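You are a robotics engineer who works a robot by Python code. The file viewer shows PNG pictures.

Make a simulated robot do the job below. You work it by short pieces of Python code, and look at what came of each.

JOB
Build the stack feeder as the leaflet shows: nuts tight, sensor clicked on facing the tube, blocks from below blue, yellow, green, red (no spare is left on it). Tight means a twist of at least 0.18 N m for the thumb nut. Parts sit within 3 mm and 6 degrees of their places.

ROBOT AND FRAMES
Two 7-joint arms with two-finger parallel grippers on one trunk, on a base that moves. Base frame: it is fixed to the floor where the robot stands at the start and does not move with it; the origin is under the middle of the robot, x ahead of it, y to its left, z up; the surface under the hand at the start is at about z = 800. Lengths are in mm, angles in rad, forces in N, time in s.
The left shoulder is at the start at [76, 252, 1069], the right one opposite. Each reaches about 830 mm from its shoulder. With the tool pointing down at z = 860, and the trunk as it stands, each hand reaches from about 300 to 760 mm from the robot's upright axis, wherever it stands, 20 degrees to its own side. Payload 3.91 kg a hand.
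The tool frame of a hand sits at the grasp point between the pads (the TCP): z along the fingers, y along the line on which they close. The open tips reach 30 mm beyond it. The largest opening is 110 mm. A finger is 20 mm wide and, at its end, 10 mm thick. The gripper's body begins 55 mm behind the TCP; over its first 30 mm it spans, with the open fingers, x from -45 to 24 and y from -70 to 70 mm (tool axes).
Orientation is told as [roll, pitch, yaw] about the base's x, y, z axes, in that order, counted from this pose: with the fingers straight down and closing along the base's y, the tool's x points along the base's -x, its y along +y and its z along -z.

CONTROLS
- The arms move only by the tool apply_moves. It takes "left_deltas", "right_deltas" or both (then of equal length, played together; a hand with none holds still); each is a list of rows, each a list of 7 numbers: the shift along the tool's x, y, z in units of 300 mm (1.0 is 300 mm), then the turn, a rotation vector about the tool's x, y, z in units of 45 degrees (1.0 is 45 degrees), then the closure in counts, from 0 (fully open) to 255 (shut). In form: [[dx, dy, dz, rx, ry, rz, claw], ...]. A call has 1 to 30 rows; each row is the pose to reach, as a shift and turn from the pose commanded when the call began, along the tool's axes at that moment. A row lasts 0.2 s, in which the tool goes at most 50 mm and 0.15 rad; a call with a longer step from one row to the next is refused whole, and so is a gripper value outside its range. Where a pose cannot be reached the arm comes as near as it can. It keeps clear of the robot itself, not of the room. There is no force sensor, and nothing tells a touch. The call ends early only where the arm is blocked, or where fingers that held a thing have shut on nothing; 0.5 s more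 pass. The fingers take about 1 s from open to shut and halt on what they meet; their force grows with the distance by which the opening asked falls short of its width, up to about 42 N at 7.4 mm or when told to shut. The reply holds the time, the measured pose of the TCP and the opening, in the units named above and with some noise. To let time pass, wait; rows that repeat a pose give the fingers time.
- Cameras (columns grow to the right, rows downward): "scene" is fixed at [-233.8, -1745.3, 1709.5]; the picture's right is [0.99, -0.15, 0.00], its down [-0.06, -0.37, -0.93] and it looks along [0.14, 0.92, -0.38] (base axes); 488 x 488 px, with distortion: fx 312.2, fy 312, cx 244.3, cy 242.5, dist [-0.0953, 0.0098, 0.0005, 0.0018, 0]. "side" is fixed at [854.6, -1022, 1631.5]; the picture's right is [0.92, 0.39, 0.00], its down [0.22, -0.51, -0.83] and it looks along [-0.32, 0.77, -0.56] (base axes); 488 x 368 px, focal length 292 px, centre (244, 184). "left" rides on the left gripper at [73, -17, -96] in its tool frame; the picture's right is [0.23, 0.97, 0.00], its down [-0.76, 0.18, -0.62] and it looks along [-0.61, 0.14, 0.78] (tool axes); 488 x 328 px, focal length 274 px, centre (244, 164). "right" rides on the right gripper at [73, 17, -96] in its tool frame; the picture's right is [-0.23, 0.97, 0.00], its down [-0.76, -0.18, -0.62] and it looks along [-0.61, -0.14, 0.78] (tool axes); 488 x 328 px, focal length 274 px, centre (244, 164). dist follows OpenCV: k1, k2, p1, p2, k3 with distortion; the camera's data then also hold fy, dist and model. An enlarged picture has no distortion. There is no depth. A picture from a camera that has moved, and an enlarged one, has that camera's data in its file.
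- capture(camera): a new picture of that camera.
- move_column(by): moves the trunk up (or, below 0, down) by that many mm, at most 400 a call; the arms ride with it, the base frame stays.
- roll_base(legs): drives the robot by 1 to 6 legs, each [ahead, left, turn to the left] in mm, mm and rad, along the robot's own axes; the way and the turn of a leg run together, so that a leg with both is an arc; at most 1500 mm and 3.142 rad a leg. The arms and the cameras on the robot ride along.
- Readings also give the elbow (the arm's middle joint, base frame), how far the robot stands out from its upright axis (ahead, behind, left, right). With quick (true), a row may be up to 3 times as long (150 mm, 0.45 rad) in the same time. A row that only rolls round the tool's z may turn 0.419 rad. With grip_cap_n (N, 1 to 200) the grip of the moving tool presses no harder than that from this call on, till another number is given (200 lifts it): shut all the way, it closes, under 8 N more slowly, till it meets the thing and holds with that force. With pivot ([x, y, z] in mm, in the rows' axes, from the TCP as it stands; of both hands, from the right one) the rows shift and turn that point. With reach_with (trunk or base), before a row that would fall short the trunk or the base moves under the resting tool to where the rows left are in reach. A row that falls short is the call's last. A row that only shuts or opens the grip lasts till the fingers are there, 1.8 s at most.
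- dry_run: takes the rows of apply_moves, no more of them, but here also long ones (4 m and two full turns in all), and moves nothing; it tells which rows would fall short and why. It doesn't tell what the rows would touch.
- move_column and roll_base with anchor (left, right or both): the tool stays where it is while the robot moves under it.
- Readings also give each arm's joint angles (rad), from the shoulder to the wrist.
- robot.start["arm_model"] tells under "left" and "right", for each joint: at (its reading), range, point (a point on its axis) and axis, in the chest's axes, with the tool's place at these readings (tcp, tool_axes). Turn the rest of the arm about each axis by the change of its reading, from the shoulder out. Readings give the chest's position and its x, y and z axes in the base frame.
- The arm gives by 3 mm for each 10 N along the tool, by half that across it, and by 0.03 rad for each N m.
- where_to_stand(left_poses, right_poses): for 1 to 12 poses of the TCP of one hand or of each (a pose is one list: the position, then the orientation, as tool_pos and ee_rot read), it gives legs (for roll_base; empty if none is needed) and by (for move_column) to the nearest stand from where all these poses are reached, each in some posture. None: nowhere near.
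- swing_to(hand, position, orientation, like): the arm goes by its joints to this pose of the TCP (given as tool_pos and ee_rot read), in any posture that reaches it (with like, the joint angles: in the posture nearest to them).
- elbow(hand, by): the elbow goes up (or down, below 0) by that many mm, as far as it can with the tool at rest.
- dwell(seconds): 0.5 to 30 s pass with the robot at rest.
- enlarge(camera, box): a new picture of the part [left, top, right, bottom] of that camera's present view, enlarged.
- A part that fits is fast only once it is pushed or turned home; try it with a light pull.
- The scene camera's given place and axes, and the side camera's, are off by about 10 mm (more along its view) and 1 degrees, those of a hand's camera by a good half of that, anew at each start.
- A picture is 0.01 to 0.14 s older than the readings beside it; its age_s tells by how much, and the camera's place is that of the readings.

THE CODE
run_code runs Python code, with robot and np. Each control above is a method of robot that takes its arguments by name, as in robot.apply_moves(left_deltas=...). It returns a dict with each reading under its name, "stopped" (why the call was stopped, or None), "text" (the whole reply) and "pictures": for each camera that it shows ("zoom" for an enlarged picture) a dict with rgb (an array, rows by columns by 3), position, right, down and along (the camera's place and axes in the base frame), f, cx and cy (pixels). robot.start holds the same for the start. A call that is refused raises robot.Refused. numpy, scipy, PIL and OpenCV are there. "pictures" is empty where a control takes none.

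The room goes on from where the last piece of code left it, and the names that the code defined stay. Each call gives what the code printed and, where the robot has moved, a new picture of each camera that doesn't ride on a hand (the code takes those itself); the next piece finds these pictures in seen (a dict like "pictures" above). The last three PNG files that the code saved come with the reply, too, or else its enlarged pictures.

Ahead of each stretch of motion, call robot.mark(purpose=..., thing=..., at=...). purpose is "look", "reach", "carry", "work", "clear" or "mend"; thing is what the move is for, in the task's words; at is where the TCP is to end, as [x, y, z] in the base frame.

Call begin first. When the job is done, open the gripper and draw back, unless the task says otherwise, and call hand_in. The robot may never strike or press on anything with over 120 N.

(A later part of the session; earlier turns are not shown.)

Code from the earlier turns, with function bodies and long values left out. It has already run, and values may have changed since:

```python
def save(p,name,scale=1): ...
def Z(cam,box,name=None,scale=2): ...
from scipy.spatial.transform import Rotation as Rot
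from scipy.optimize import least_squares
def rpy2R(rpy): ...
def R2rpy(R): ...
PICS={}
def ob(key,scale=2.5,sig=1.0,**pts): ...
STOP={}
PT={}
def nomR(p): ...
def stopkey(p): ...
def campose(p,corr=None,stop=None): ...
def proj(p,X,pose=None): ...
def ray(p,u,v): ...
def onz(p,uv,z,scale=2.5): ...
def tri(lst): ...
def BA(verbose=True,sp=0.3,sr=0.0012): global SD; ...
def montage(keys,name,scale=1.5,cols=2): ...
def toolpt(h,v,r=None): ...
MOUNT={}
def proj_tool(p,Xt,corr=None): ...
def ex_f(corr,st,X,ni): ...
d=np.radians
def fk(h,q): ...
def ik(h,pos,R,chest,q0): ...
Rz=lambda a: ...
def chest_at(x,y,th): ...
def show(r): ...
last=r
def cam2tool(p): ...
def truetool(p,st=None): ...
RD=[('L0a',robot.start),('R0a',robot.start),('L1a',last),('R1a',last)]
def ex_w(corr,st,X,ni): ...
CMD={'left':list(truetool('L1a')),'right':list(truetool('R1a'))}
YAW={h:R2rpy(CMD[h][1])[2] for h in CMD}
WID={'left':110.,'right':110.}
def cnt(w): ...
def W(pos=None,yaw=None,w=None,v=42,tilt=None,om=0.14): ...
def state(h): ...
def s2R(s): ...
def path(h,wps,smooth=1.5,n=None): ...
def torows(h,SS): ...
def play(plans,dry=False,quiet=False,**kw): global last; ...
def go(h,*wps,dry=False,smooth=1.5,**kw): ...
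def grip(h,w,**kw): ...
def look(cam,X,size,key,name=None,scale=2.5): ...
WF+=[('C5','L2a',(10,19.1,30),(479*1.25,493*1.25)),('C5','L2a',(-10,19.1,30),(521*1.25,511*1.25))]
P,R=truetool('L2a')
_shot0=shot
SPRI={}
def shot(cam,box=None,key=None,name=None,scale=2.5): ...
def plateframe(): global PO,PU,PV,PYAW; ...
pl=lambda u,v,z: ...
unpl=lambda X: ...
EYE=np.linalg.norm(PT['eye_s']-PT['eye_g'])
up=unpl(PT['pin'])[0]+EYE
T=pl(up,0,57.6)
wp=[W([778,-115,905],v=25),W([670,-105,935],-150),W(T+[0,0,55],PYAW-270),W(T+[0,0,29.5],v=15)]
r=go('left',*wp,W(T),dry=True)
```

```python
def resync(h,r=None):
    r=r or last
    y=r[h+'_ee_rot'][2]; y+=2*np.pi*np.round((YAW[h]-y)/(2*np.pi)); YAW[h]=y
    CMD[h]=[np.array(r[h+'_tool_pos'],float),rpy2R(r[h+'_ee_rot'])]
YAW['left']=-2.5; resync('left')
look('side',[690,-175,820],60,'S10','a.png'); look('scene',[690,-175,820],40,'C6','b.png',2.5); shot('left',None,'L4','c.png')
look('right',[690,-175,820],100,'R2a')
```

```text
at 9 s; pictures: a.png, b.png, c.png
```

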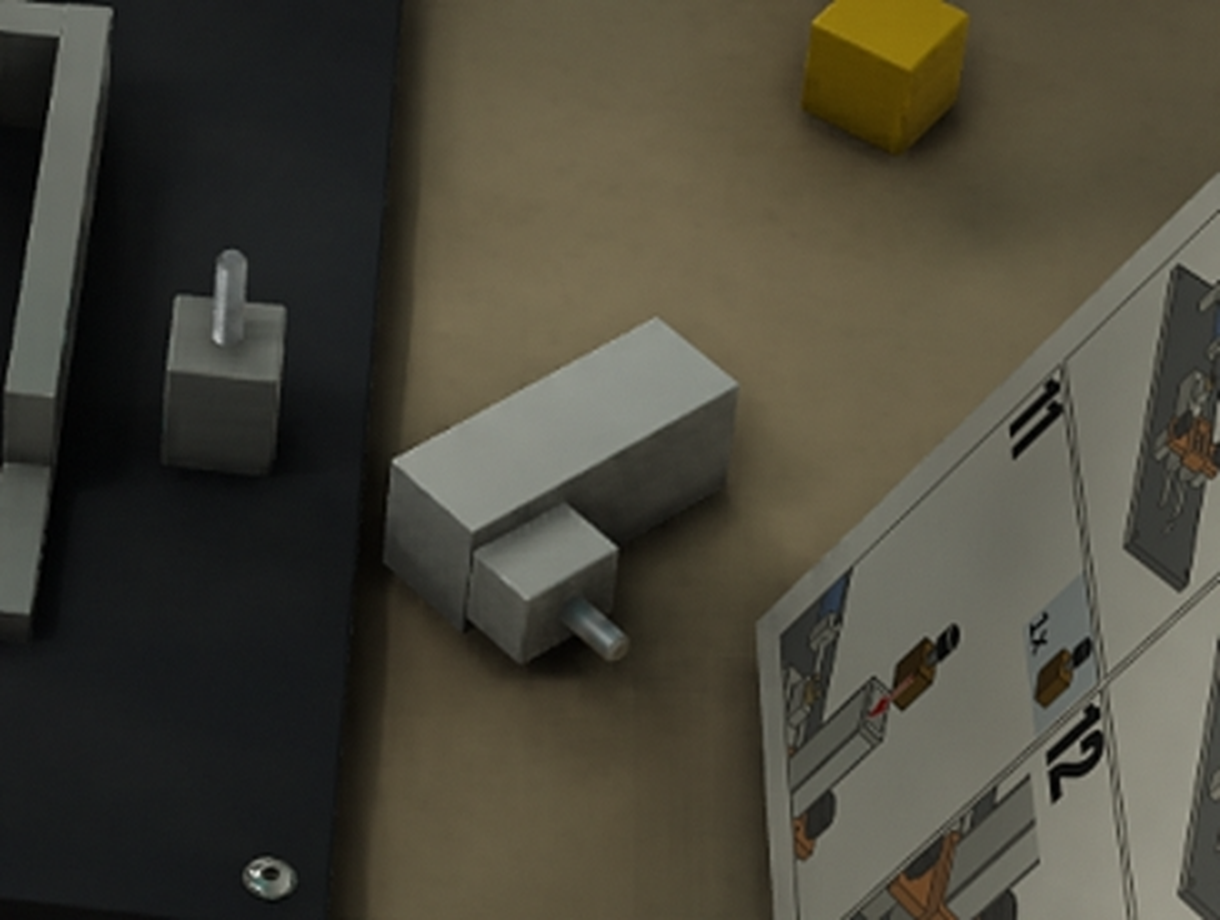

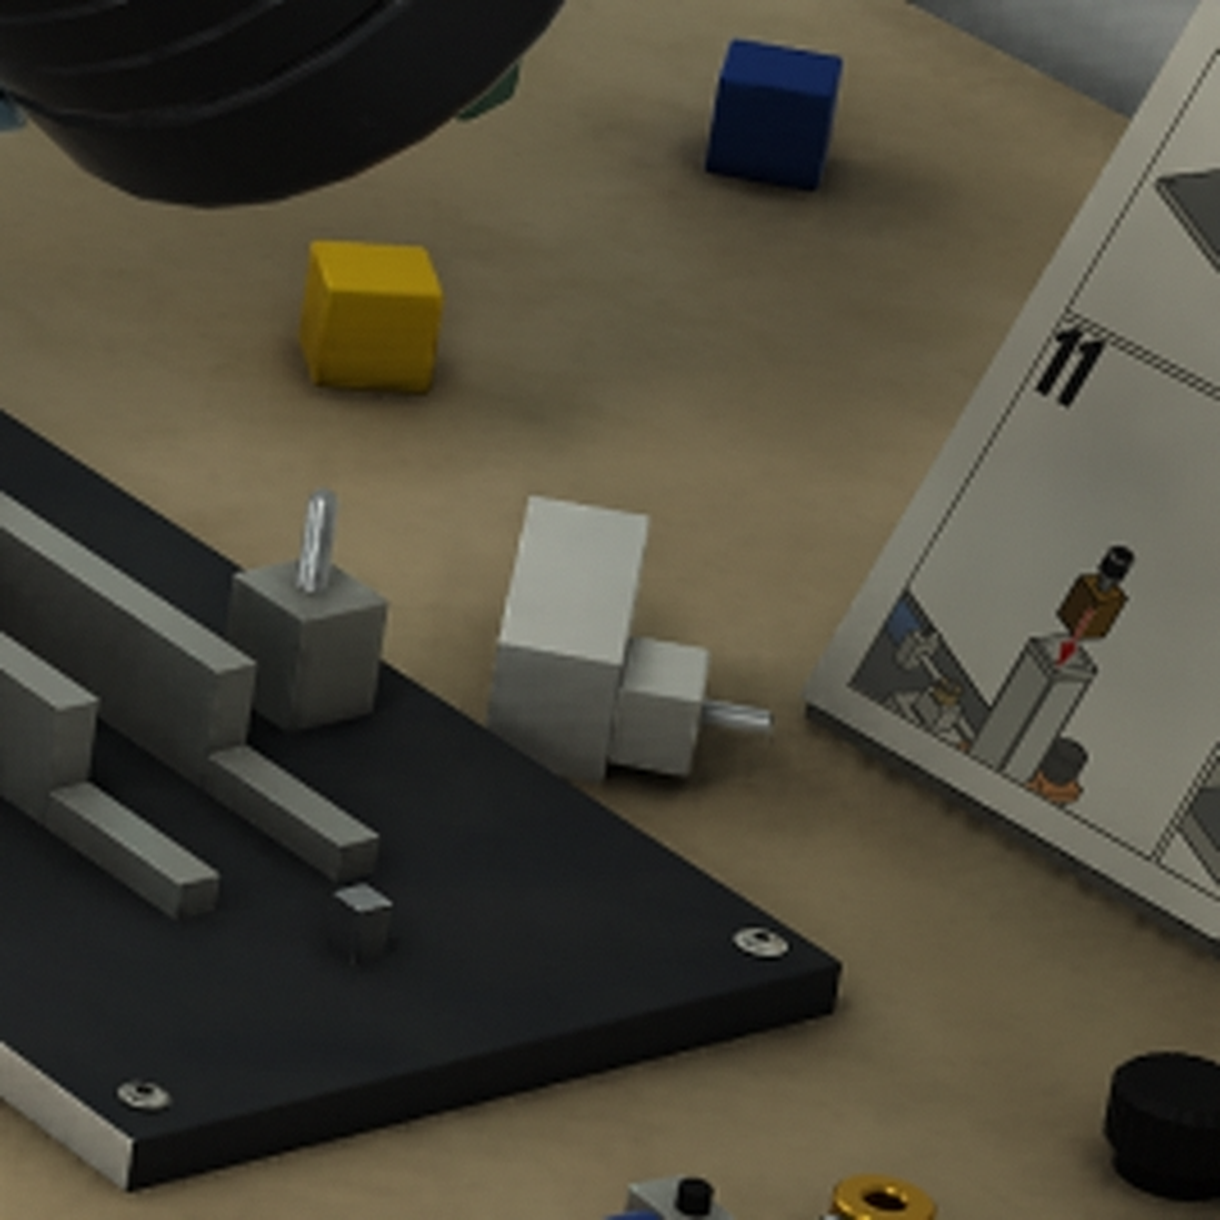

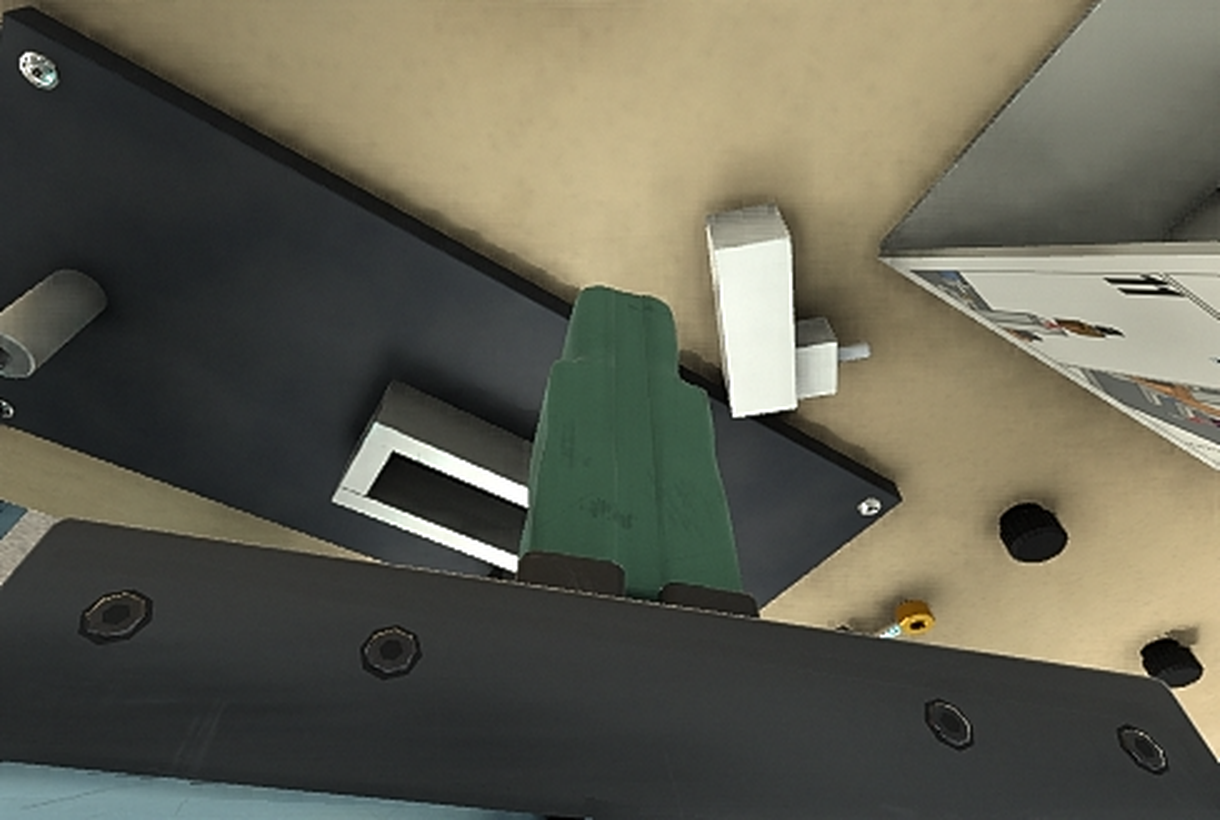

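```python
def resect(key,scale=2.5,sig=0.6,prior=None,**pts):
    p=PICS[key]; sk=stopkey(p); pr=SPRI[sk] if prior is None else np.array(prior)
    X=np.array([PT[n] for n in pts]);uv=np.array(list(pts.values()))/scale
    f=lambda s:np.concatenate([((proj(p,X,campose(p,None,{sk:s}))-uv)/sig).ravel(),s/pr])
    s=least_squares(f,np.zeros(6),x_scale=pr); STOP[sk]=s.x
    P,R=truetool(p); print('resect',key,'tool-cmd',P-p['cmd'][0],s.x[3:]*1000,'rms',np.sqrt(np.mean(s.fun[:-6]**2))*sig)
def fitpose(obs,P0,Rinit):
    def f(x):
        R=Rot.from_rotvec(x[3:]).as_matrix()@Rinit
        return np.concatenate([proj(k,x[:3]+R@np.array(m,float))-np.array(uv)/2.5 for k,m,uv in obs])
    s=least_squares(f,[*P0,0,0,0],x_scale=[1,1,1,.01,.01,.01]); print('fit rms',np.sqrt(np.mean(s.fun**2)))
    return s.x[:3],Rot.from_rotvec(s.x[3:]).as_matrix()@Rinit
resect('L4',prior=[1.2,1.2,.6,.002,.002,.002],s_fL=(39,70),s_fR=(869,507),U_fL=(378,421),U_nL=(332,501),Ui_fL=(395,450),Ui_nL=(366,497),fR=(902,499))
xr,xf,hw,hb=-11.7,57.8,13.7,23.2
o=[('S10',(xr,hw,0),(392,460)),('S10',(xf,hw,0),(657,317)),('S10',(xf,hw,hb),(740,385)),('S10',(xr,hw,hb),(472,531)),('S10',(xr,-hw,hb),(464,632)),('S10',(xf,-hw,hb),(724,485)),('S10',(11.7,8.7,38.6),(617,547)),('S10',(xr,8.7,38.6),(527,601)),('S10',(0,0,52.9),(617,646)),
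('C6',(xr,hw,0),(498,645)),('C6',(xf,hw,0),(531,497)),('C6',(xf,hw,hb),(650,516)),('C6',(xr,hw,hb),(621,666)),('C6',(11.7,8.7,38.6),(709,648)),('C6',(xr,8.7,38.6),(700,700)),
('L4',(xf,hw,0),(715,250)),('L4',(xf,hw,hb),(791,237)),('L4',(xr,hw,hb),(797,408)),('L4',(xr,hw,0),(732,418))]
Pp,Rp=fitpose(o,[660,-180,814],np.array([[np.cos(d(65)),np.sin(d(65)),0],[0,0,1],[np.cos(d(-25)),np.sin(d(-25)),0]]).T)
print(Pp,Rp.T,np.degrees(np.arctan2(Rp[1,0],Rp[0,0])))
print('rear bottom corner in plate frame',unpl(Pp+Rp@[xr,0,0]),unpl(Pp+Rp@[xr,0,hb]))
print('check',[(n,proj('S10',PT[n])*2.5) for n in ('lf_bl','y_pm','s_fR','stud_f')])
# hand model for clearance checks
def boxpts(x,y,z,n=5): return np.array(np.meshgrid(np.linspace(*x,n),np.linspace(*y,n),np.linspace(*z,n))).reshape(3,-1).T
def handpts(h,w):
    s=-1 if h=='left' else 1; a=np.linspace(0,2*np.pi,16,endpoint=False)
    ring=lambda r,z:np.c_[r*np.cos(a),r*np.sin(a),a*0+z]
    return {'fing':np.vstack([boxpts((-10,10),(g*w/2,g*(w/2+10)),(5,30)) for g in(1,-1)]+[boxpts((-11,11),(g*w/2,g*(w/2+15)),(-55,5)) for g in(1,-1)]),
     'body':boxpts((-24,24),(-60,60),(-100,-55),7),'box':boxpts((-45,-24),(-20,20),(-100,-58)),'cam':boxpts((60,102),(s*17-18,s*17+18),(-130,-88)),
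     'flange':np.vstack([ring(38,z) for z in(-105,-125,-150)]),'wrist':np.vstack([ring(58,z) for z in(-155,-190,-230)])}
def sdbox(X,c,R,half):
    q=np.abs((X-c)@R)-half; return np.linalg.norm(np.maximum(q,0),axis=1)+np.minimum(q.max(1),0)
Rpl=np.array([PU,PV,[0,0,1]]).T
e1=PT['lf_br']-PT['lf_bl'];e2=PT['lf_tl']-PT['lf_bl'];l1,l2=np.linalg.norm(e1),np.linalg.norm(e2)
OBST={'table':(np.array([600,0,700.45]),np.eye(3),np.array([900,900,100])),'plate':(pl(-55,0,-5),Rpl,np.array([179,84.5,5])),'U':(pl(-37,0,13),Rpl,np.array([59,24.5,13.4])),
 'studf':(pl(0,55.5,24),Rpl,np.array([12,12,24])),'studn':(pl(0,-55.5,24),Rpl,np.array([12,12,24])),'post':(pl(-204,0,27),Rpl,np.array([9,9,27])),
 'leaf':(PT['lf_bl']+e1/2+e2/2,np.array([e1/l1,e2/l2,np.cross(e1/l1,e2/l2)]).T,np.array([l1/2,l2/2,2])),
 'yellow':(np.array([708,-28,812]),np.eye(3),np.array([16,16,12.5])),'blue':(np.array([849,59,812]),np.eye(3),np.array([17,17,12.5])),'green':(np.array([617,156,812]),np.eye(3),np.array([16,16,12.5])),
 'tube':(np.array([735,222,850]),np.eye(3),np.array([23,23,50])),'sensor':(np.array([604,224,817]),np.eye(3),np.array([14,16,17]))}
def clear(h,s,lim=25):
    R=s2R(s); out=[]
    for a,X in handpts(h,s[6]).items():
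        Xw=s[:3]+X@R.T
        for b,(c,Rb,hf) in OBST.items():
            m=sdbox(Xw,c,Rb,hf).min()
            if m<lim: out.append((a,b,round(float(m),1)))
    return out
az=np.arctan2(Rp[1,0],Rp[0,0]); ax=np.array([np.cos(az),np.sin(az),0]); tt=np.array([ax[1],-ax[0],0])
for th in (0,15,20,25,30):
    s=np.array([0,0,0,az-np.pi/2-np.pi,*(ax[:2]*d(th)),82]); R=s2R(s)
    tip=Pp+ax*23.05+tt*11; tip[2]=813.5; s[:3]=tip-30*R[:,2]; print(th,R[:,2],clear('left',s))
```

```text
resect L4 tool-cmd [0.61 1.28 0.24] [ 0.11 -0.76  1.58] rms 0.4710056171332213
fit rms 0.5851132493199177
[ 657.35 -190.14  813.52] [[ 0.52  0.85  0.  ]
 [-0.01  0.    1.  ]
 [ 0.85 -0.52  0.01]] 58.43727012197399
rear bottom corner in plate frame [18.35 90.02  2.32] [ 35.04 106.13   2.54]
check [('lf_bl', array([756.05, 624.13])), ('y_pm', array([909.44,  72.41])), ('s_fR', array([268.83, 876.95])), ('stud_f', array([229.71, 257.67]))]
0 [ 0.  0. -1.] [('fing', 'table', 13.0), ('fing', 'plate', 2.3), ('fing', 'studf', 20.3), ('cam', 'leaf', 12.4)]
15 [-0.22  0.14 -0.97] [('fing', 'table', 10.5), ('fing', 'plate', 2.8), ('fing', 'studf', 21.6), ('cam', 'leaf', -2.0)]
20 [-0.29  0.18 -0.94] [('fing', 'table', 9.6), ('fing', 'plate', 2.8), ('fing', 'studf', 21.8), ('body', 'leaf', 23.0), ('cam', 'leaf', -2.0)]
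25 [-0.36  0.22 -0.91] [('fing', 'table', 8.8), ('fing', 'plate', 2.8), ('fing', 'studf', 22.2), ('body', 'leaf', 13.2), ('cam', 'leaf', -1.9), ('wrist', 'leaf', 16.9)]
30 [-0.43  0.26 -0.87] [('fing', 'table', 8.0), ('fing', 'plate', 2.8), ('fing', 'studf', 22.6), ('fing', 'leaf', 21.7), ('body', 'leaf', 5.2), ('cam', 'leaf', -1.7), ('flange', 'leaf', 16.9), ('wrist', 'leaf', 4.3)]
at 9 s; pictures: none, as the robot has not moved
```

```python
P,R=truetool('L4'); CMD['left']=[P,R]; WID['left']=0.
yaw0=np.degrees(az)-270
G=Pp+ax*23.05+tt*13.5; G[2]=843.5
wp1=[W(G+[0,0,48],yaw0,85,tilt=[0,0]),W(G,v=20)]
yaw1=-190.; a1=d(yaw1+270); ax1=np.array([np.cos(a1),np.sin(a1),0]); th=d(64)
s=np.array([0,0,0,d(yaw1),*(-ax1[:2]*th),70]); R1=s2R(s)
rs=np.pi/2-th; tip1=np.array([750,62,800.45+13.05*np.sin(rs)+13.5*np.cos(rs)+0.7]); G1=tip1-30*R1[:,2]; s[:3]=G1; s[6]=85
print(G1,clear('left',s,35))
wp2=[W(G+[0,0,25],v=15),W(G+[5,60,60]),W(G1+[0,0,45],yaw1,tilt=s[4:6],om=.12),W(G1,v=15)]
SS=path('left',wp1+wp2)
for q in SS: print(q[:3],clear('left',q,18))
play({'left':SS},dry=True)
ch=(np.array(last['chest position']),np.array(last['chest axes']).T)
print(ik('left',G1,R1,ch,np.array(last['left_joint angles'])))
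```

```text
[723.45  66.68 832.16] [('fing', 'table', 9.6), ('fing', 'yellow', 21.7), ('body', 'table', 34.2), ('body', 'green', 27.9), ('box', 'table', 16.7)]
[ 675.44 -108.77  932.74] []
[ 676.05 -116.44  928.14] []
[ 676.73 -125.01  923.  ] []
[ 677.41 -133.57  917.87] []
[ 678.1  -142.14  912.74] []
[ 678.78 -150.7   907.6 ] []
[ 679.46 -159.27  902.47] []
[ 680.14 -167.84  897.33] []
[ 680.73 -175.2   890.19] []
[ 680.92 -177.57  874.71] []
[ 680.92 -177.57  855.71] [('fing', 'plate', 14.6), ('cam', 'leaf', 17.0)]
[ 680.92 -177.57  851.05] [('fing', 'plate', 9.9), ('cam', 'leaf', 14.7)]
[ 681.13 -174.98  864.25] []
[ 682.92 -153.54  882.44] []
[ 685.98 -121.77  898.55] []
[689.52 -99.87 900.97] []
[693.24 -81.64 898.36] []
[696.95 -63.42 895.76] []
[700.66 -45.2  893.15] []
[704.37 -26.98 890.55] []
[708.08  -8.75 887.94] []
[711.79   9.47 885.34] []
[715.5   27.69 882.73] []
[719.22  45.91 880.13] []
[722.41  61.61 875.86] []
[723.45  66.68 864.62] []
[723.45  66.68 850.05] []
[723.45  66.68 837.  ] [('fing', 'table', 14.4)]
[723.45  66.68 832.16] [('fing', 'table', 9.6), ('box', 'table', 16.7)]
29 rows; dry: every row is in reach
(array([ 1.88,  1.01, -1.84,  2.22, -0.02, -1.17, -1.44]), np.float64(0.0032840928051619195), array([ 487.58,  381.  , 1013.6 ]))
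at 9 s; pictures: scene, side
```

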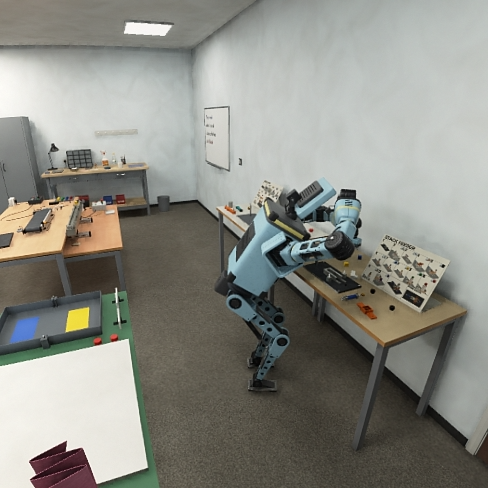

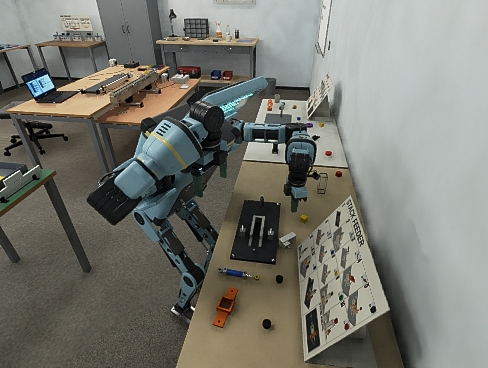

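```python
robot.mark(purpose='mend',thing='pusher',at=G.tolist())
go('left',*wp1)
grip('left',0)
shot('left',None,'L5','a.png',2)
go('left',W(G+[0,0,25],v=15))
shot('left',None,'L6','b.png',2); look('side',G,90,'S11','c.png',2)
```

```text
left t 12.5 rows 13 cmd [ 680.92 -177.57  843.5 ] -211.56 err [ 0.58 -0.53 -1.5 ] [-2.16  6.03 -3.71] w 84.1 q [2.056, 0.145, -1.585, 1.367, 1.513, -1.534, -2.33] chest [205.5, -102.1, 1080.2]
left t 13.4 rows 1 cmd [ 680.92 -177.57  843.5 ] -211.56 err [ 0.78 -0.53 -1.5 ] [-2.16  6.03 -3.71] w 69.1 q [2.056, 0.145, -1.585, 1.365, 1.513, -1.534, -2.33] chest [205.5, -102.1, 1080.2]
left t 14.7 rows 4 cmd [ 680.92 -177.57  868.5 ] -211.56 err [ 0.88 -0.13 -1.7 ] [-2.16  6.03 -3.71] w 69.1 q [2.089, 0.147, -1.553, 1.372, 1.538, -1.576, -2.33] chest [205.5, -102.0, 1080.2]
at 15 s; pictures: scene, side, a.png, b.png, c.png
```

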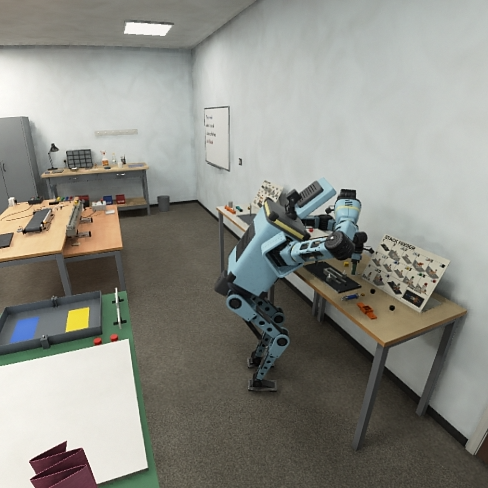

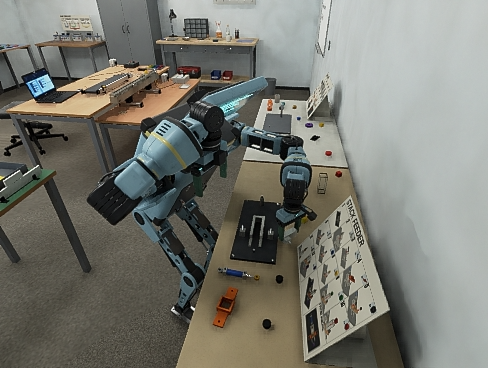

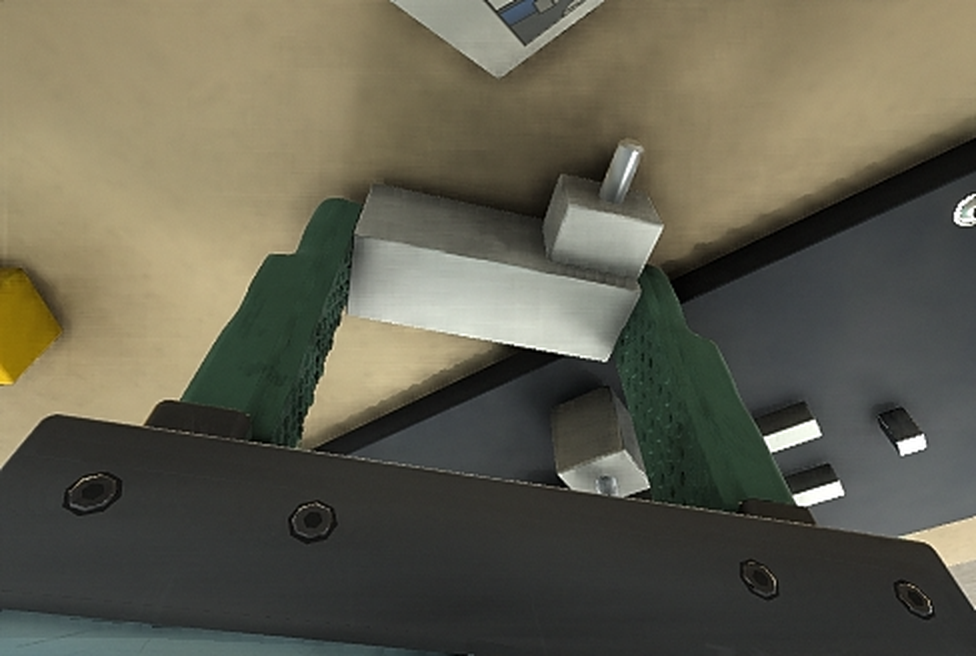

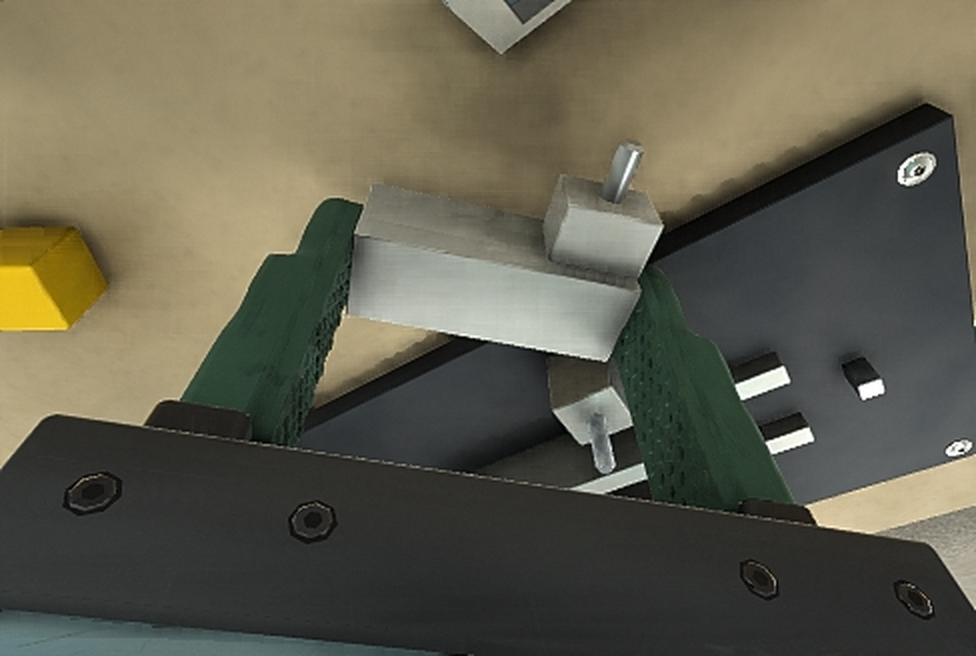

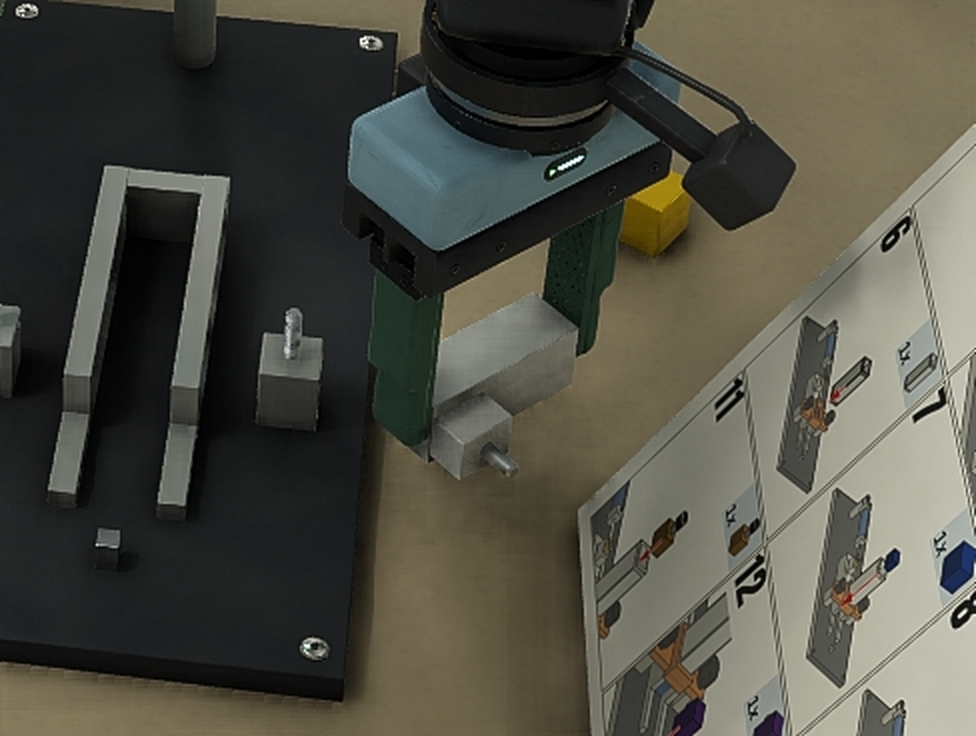

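```python
resect('L6',scale=2,sig=.5,prior=[1.5,1.5,1.5,.005,.005,.005],s_fR=(917,169),s_nR=(958,447),peg=(871,388),stud_f=(604,467),fR=(951,116),y_pm=(27,265),y_mm=(68,331))
robot.mark(purpose='mend',thing='pusher',at=G1.tolist())
go('left',*wp2[1:3],W(G1+[0,0,8],v=15))
shot('left',None,'L7','a.png',2.5); look('side',G1,70,'S12','b.png',2.5); look('scene',G1,50,'C7','c.png',2.5)
```

```text
resect L6 tool-cmd [ 0.63  0.6  -0.23] [-0.64  7.29  0.09] rms 0.4977313209342268
left t 18.1 rows 16 cmd [723.45  66.68 840.16] -190.0 err [ 0.65  0.62 -1.06] [ 0.35  7.06 -2.85] w 69.1 q [1.798, 1.026, -1.712, 2.232, 0.009, -1.168, -1.515] chest [205.5, -102.1, 1080.3]
at 18 s; pictures: scene, side, a.png, b.png, c.png
```

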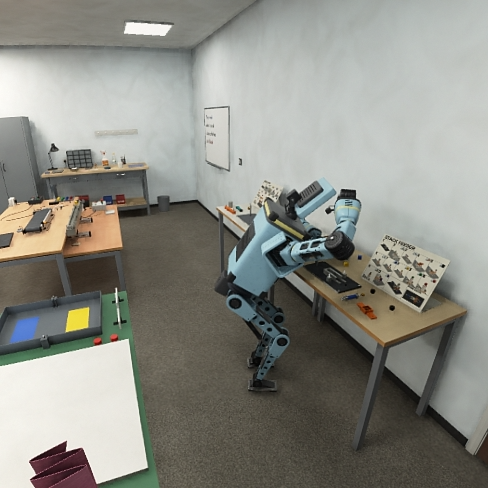

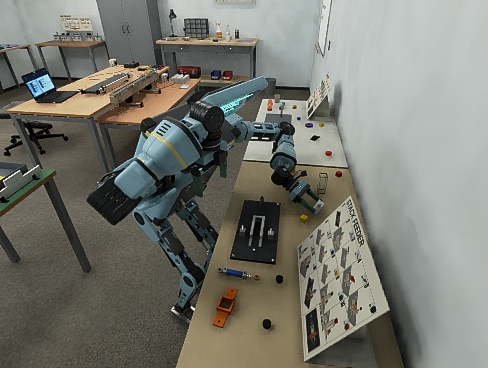

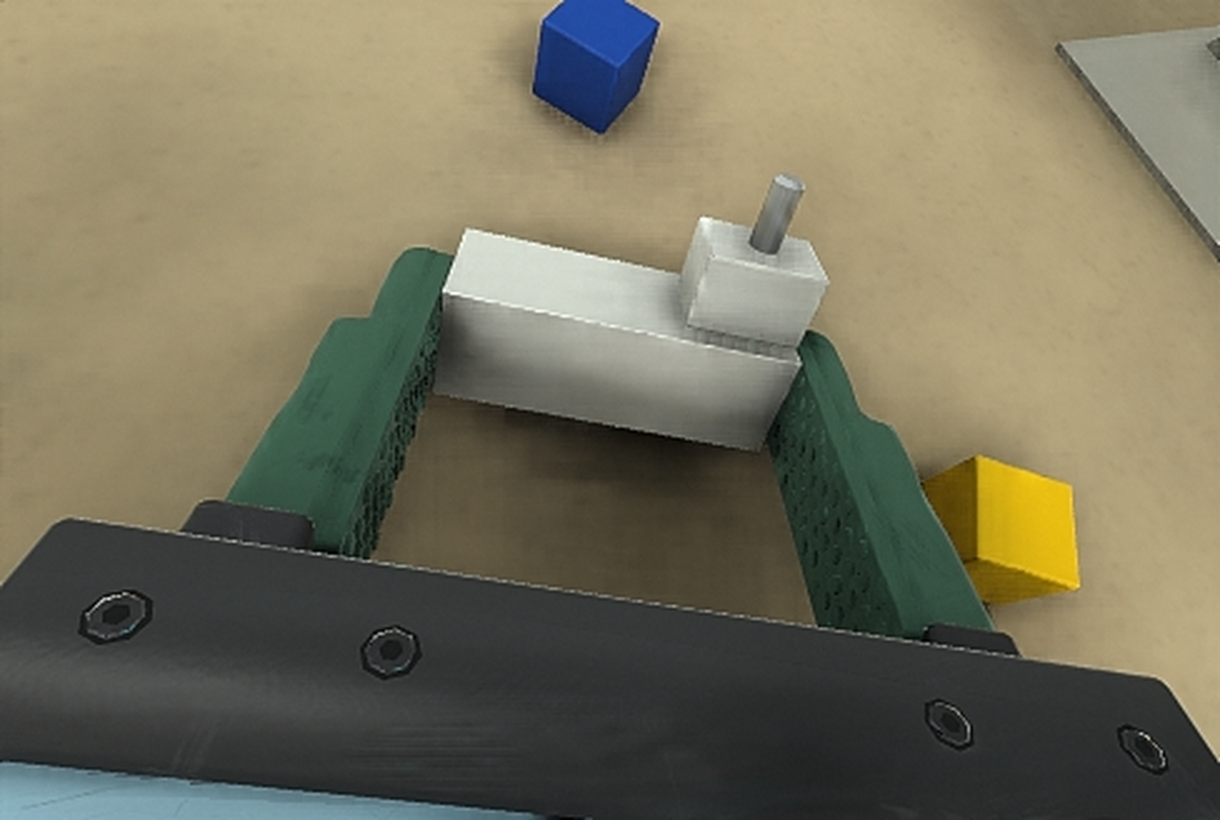

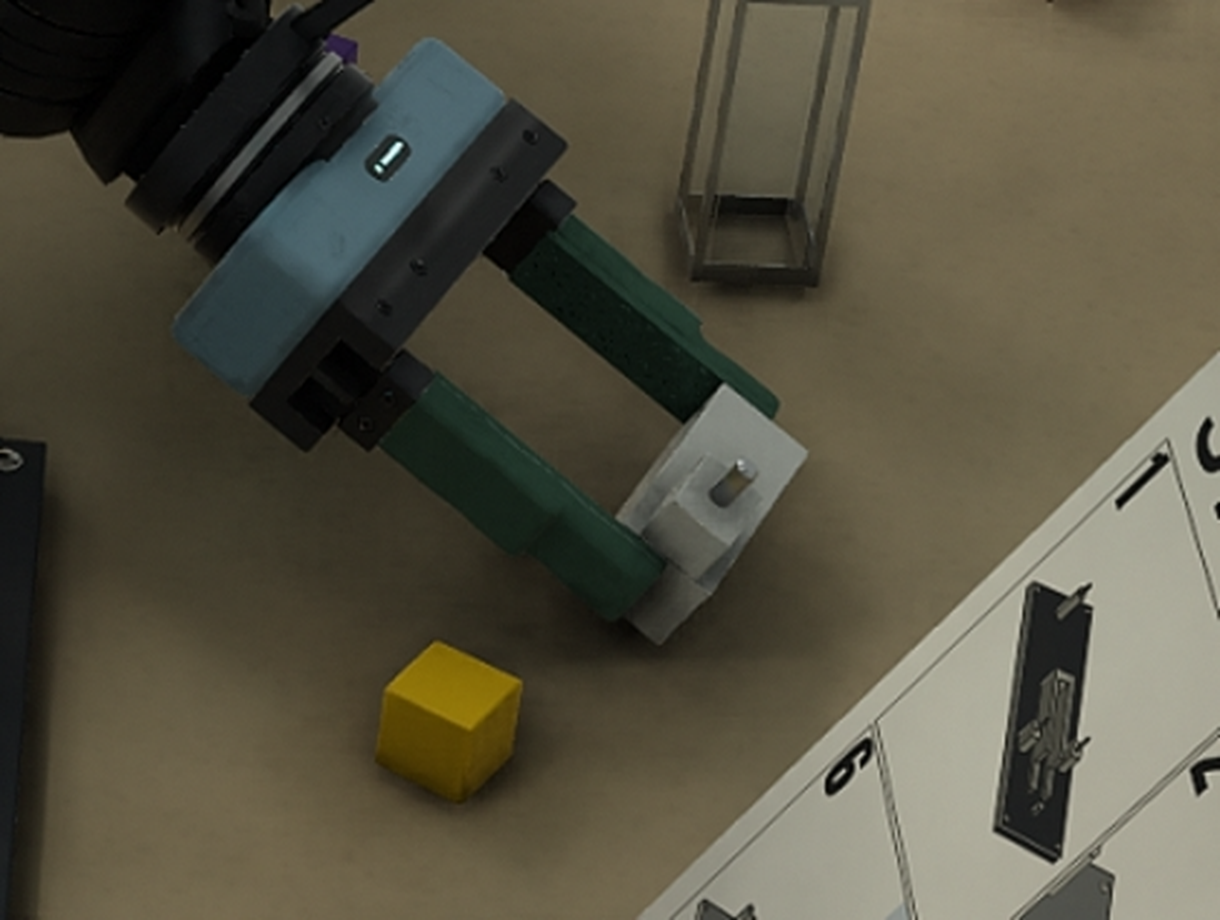

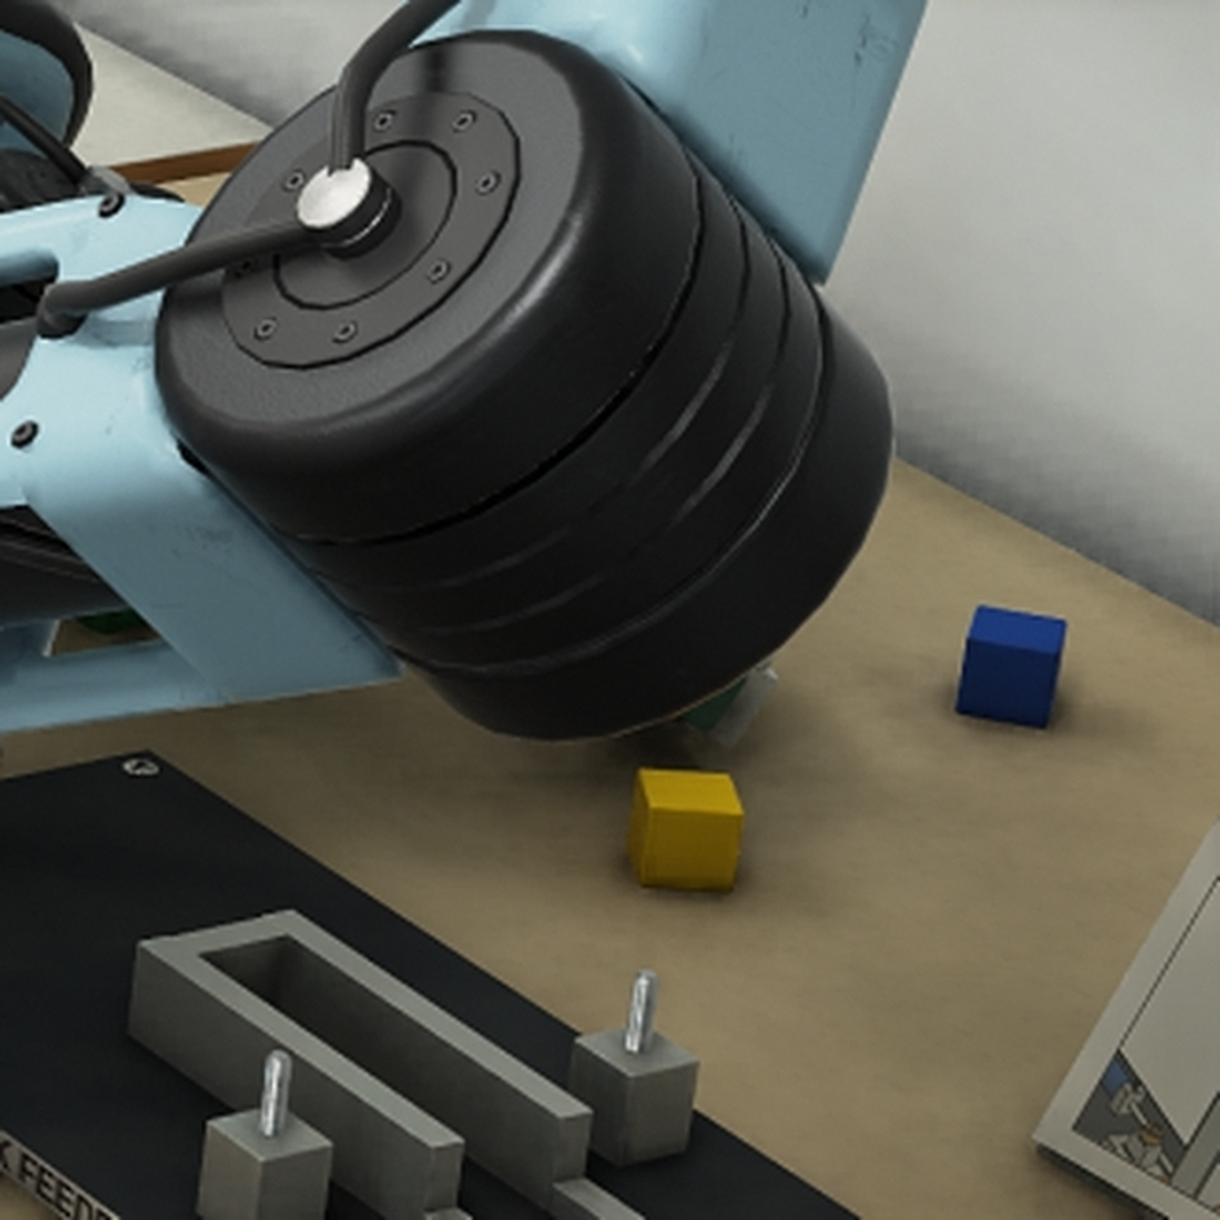

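```python
go('left',W(G1+[0,0,0.2],v=10))
grip('left',84)
shot('left',None,'L8','a.png',2.5); look('side',tip1,62,'S13','b.png',2.5)
```

```text
left t 19.1 rows 3 cmd [723.45  66.68 832.36] -190.0 err [ 0.95 -1.08 -1.56] [-2.33 -0.6  -2.55] w 69.1 q [1.775, 1.018, -1.717, 2.218, -0.028, -1.164, -1.497] chest [205.5, -102.1, 1080.3]
left t 19.7 rows 1 cmd [723.45  66.68 832.36] -190.0 err [ 1.05 -1.18 -1.46] [-2.33 -0.6  -0.55] w 84.3 q [1.775, 1.018, -1.717, 2.218, -0.028, -1.164, -1.497] chest [205.4, -102.1, 1080.3]
at 20 s; pictures: scene, side, a.png, b.png
```

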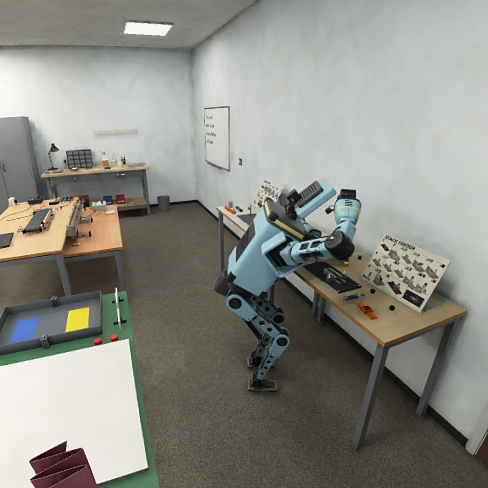

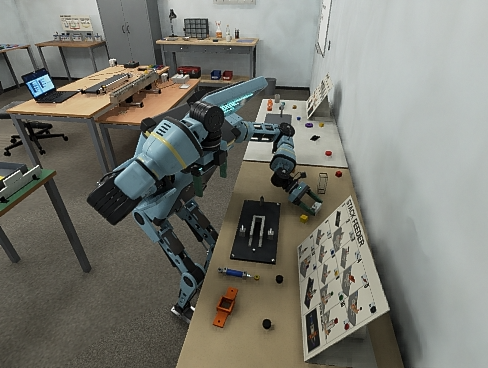

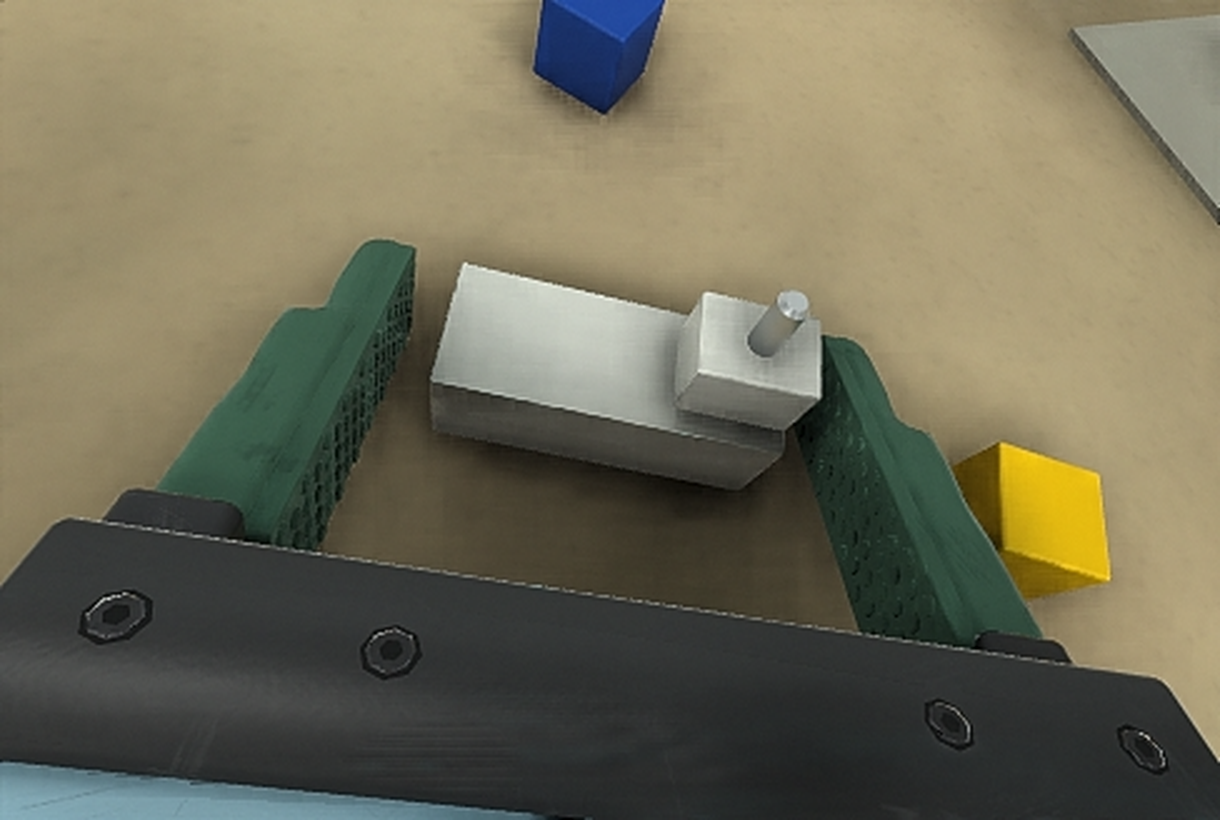

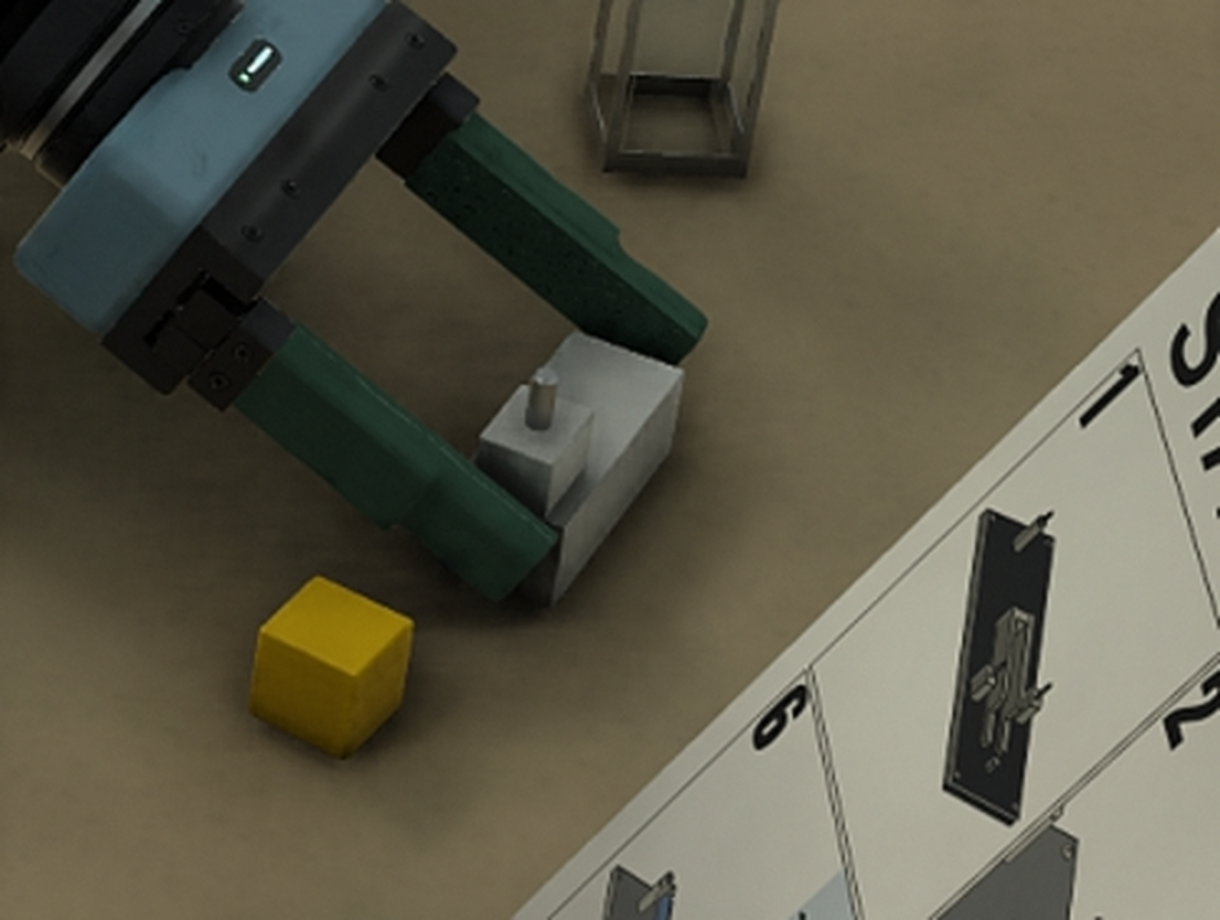

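```python
resect('L8',sig=.5,prior=[1,1,1,.004,.004,.004],y_mp=(1000,443),y_pp=(1099,474),y_pm=(1110,581),y_mm=(1002,551),b_mm=(623,40))
o=[('S13',(xf,hw,hb),(577,332)),('S13',(xf,-hw,hb),(684,369)),('S13',(xr,-hw,0),(553,606)),('S13',(xr,8.7,38.6),(480,437)),('S13',(xr,-8.7,38.6),(551,464)),('S13',(11.7,-8.7,38.6),(592,411)),('S13',(0,0,52.9),(544,375)),
('L8',(xf,-hw,hb),(464,263)),('L8',(xf,hw,hb),(431,379)),('L8',(xf,hw,0),(432,428)),('L8',(xr,hw,0),(740,490)),('L8',(xr,hw,hb),(783,451)),('L8',(11.7,-8.7,38.6),(704,293)),('L8',(11.7,8.7,38.6),(697,372)),('L8',(xr,8.7,38.6),(820,398)),('L8',(0,0,52.9),(793,304))]
Pp,Rp=fitpose(o,[745,40,800],Rz(d(80))); az=np.arctan2(Rp[1,0],Rp[0,0]); print(Pp,Rp[:,2],np.degrees(az))
G=Pp+Rz(az)@[21,0,0]; G[2]=800.45+10+30+1.0
yaw0=np.degrees(az)-180
wp=[W(G1+[-8,0,50],v=25),W(G+[0,0,58],yaw0,46,tilt=[0,0]),W(G+[0,0,25],v=20)]
SS=path('left',wp)
for q in SS: print(q[:3],(q[:3]+handpts('left',q[6])['fing']@s2R(q).T)[:,2].min(),clear('left',q,25))
r=play({'left':SS},dry=True)
if 'every row' in r['text']:
    robot.mark(purpose='mend',thing='pusher',at=G.tolist())
    play({'left':SS})
    shot('left',None,'L9','a.png',2.5); look('side',tip1,62,'S14','b.png',2.5)
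```

```text
resect L8 tool-cmd [-6.82  8.91  5.59] [-34.6   37.9   35.32] rms 26.10225414838667
fit rms 3.0390108436200474
[733.57  45.8  797.77] [ 0.05 -0.    1.  ] 80.153056400945
[722.1   66.68 840.75] 818.6073551363181 [('fing', 'table', 18.2), ('fing', 'yellow', 23.0)]
[718.51  66.68 863.08] 840.9428158781536 []
[716.35  66.68 880.09] 855.6771302085294 []
[717.37  66.67 883.69] 853.5538435997964 []
[718.94  66.65 884.94] 849.4898895772802 []
[720.51  66.64 886.19] 846.5834130046024 []
[722.09  66.63 887.44] 844.8513334944009 []
[723.66  66.61 888.69] 844.2668691235873 []
[725.23  66.6  889.95] 844.7627723512041 []
[726.8   66.58 891.2 ] 846.2361733159106 []
[728.37  66.57 892.45] 848.5547728613224 []
[729.94  66.56 893.7 ] 851.5640754144106 []
[731.51  66.54 894.95] 855.0953141307086 []
[733.08  66.53 896.2 ] 858.9736988922141 []
[734.66  66.52 897.46] 863.0266124681382 []
[736.21  66.5  898.46] 866.8071782451158 []
[737.09  66.5  890.36] 860.2361494476002 []
[737.16  66.5  873.25] 843.2487279623098 []
[737.16  66.5  866.45] 836.45 []
19 rows; dry: every row is in reach
left t 23.9 rows 19 cmd [737.16  66.5  866.45] -99.85 err [ 1.74 -2.1  -2.65] [-4.23  4.81 -4.35] w 47.5 q [1.983, 0.737, -1.407, 1.604, 1.473, -1.642, -0.749] chest [205.6, -102.1, 1079.1]
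at 24 s; pictures: scene, side, a.png, b.png
```

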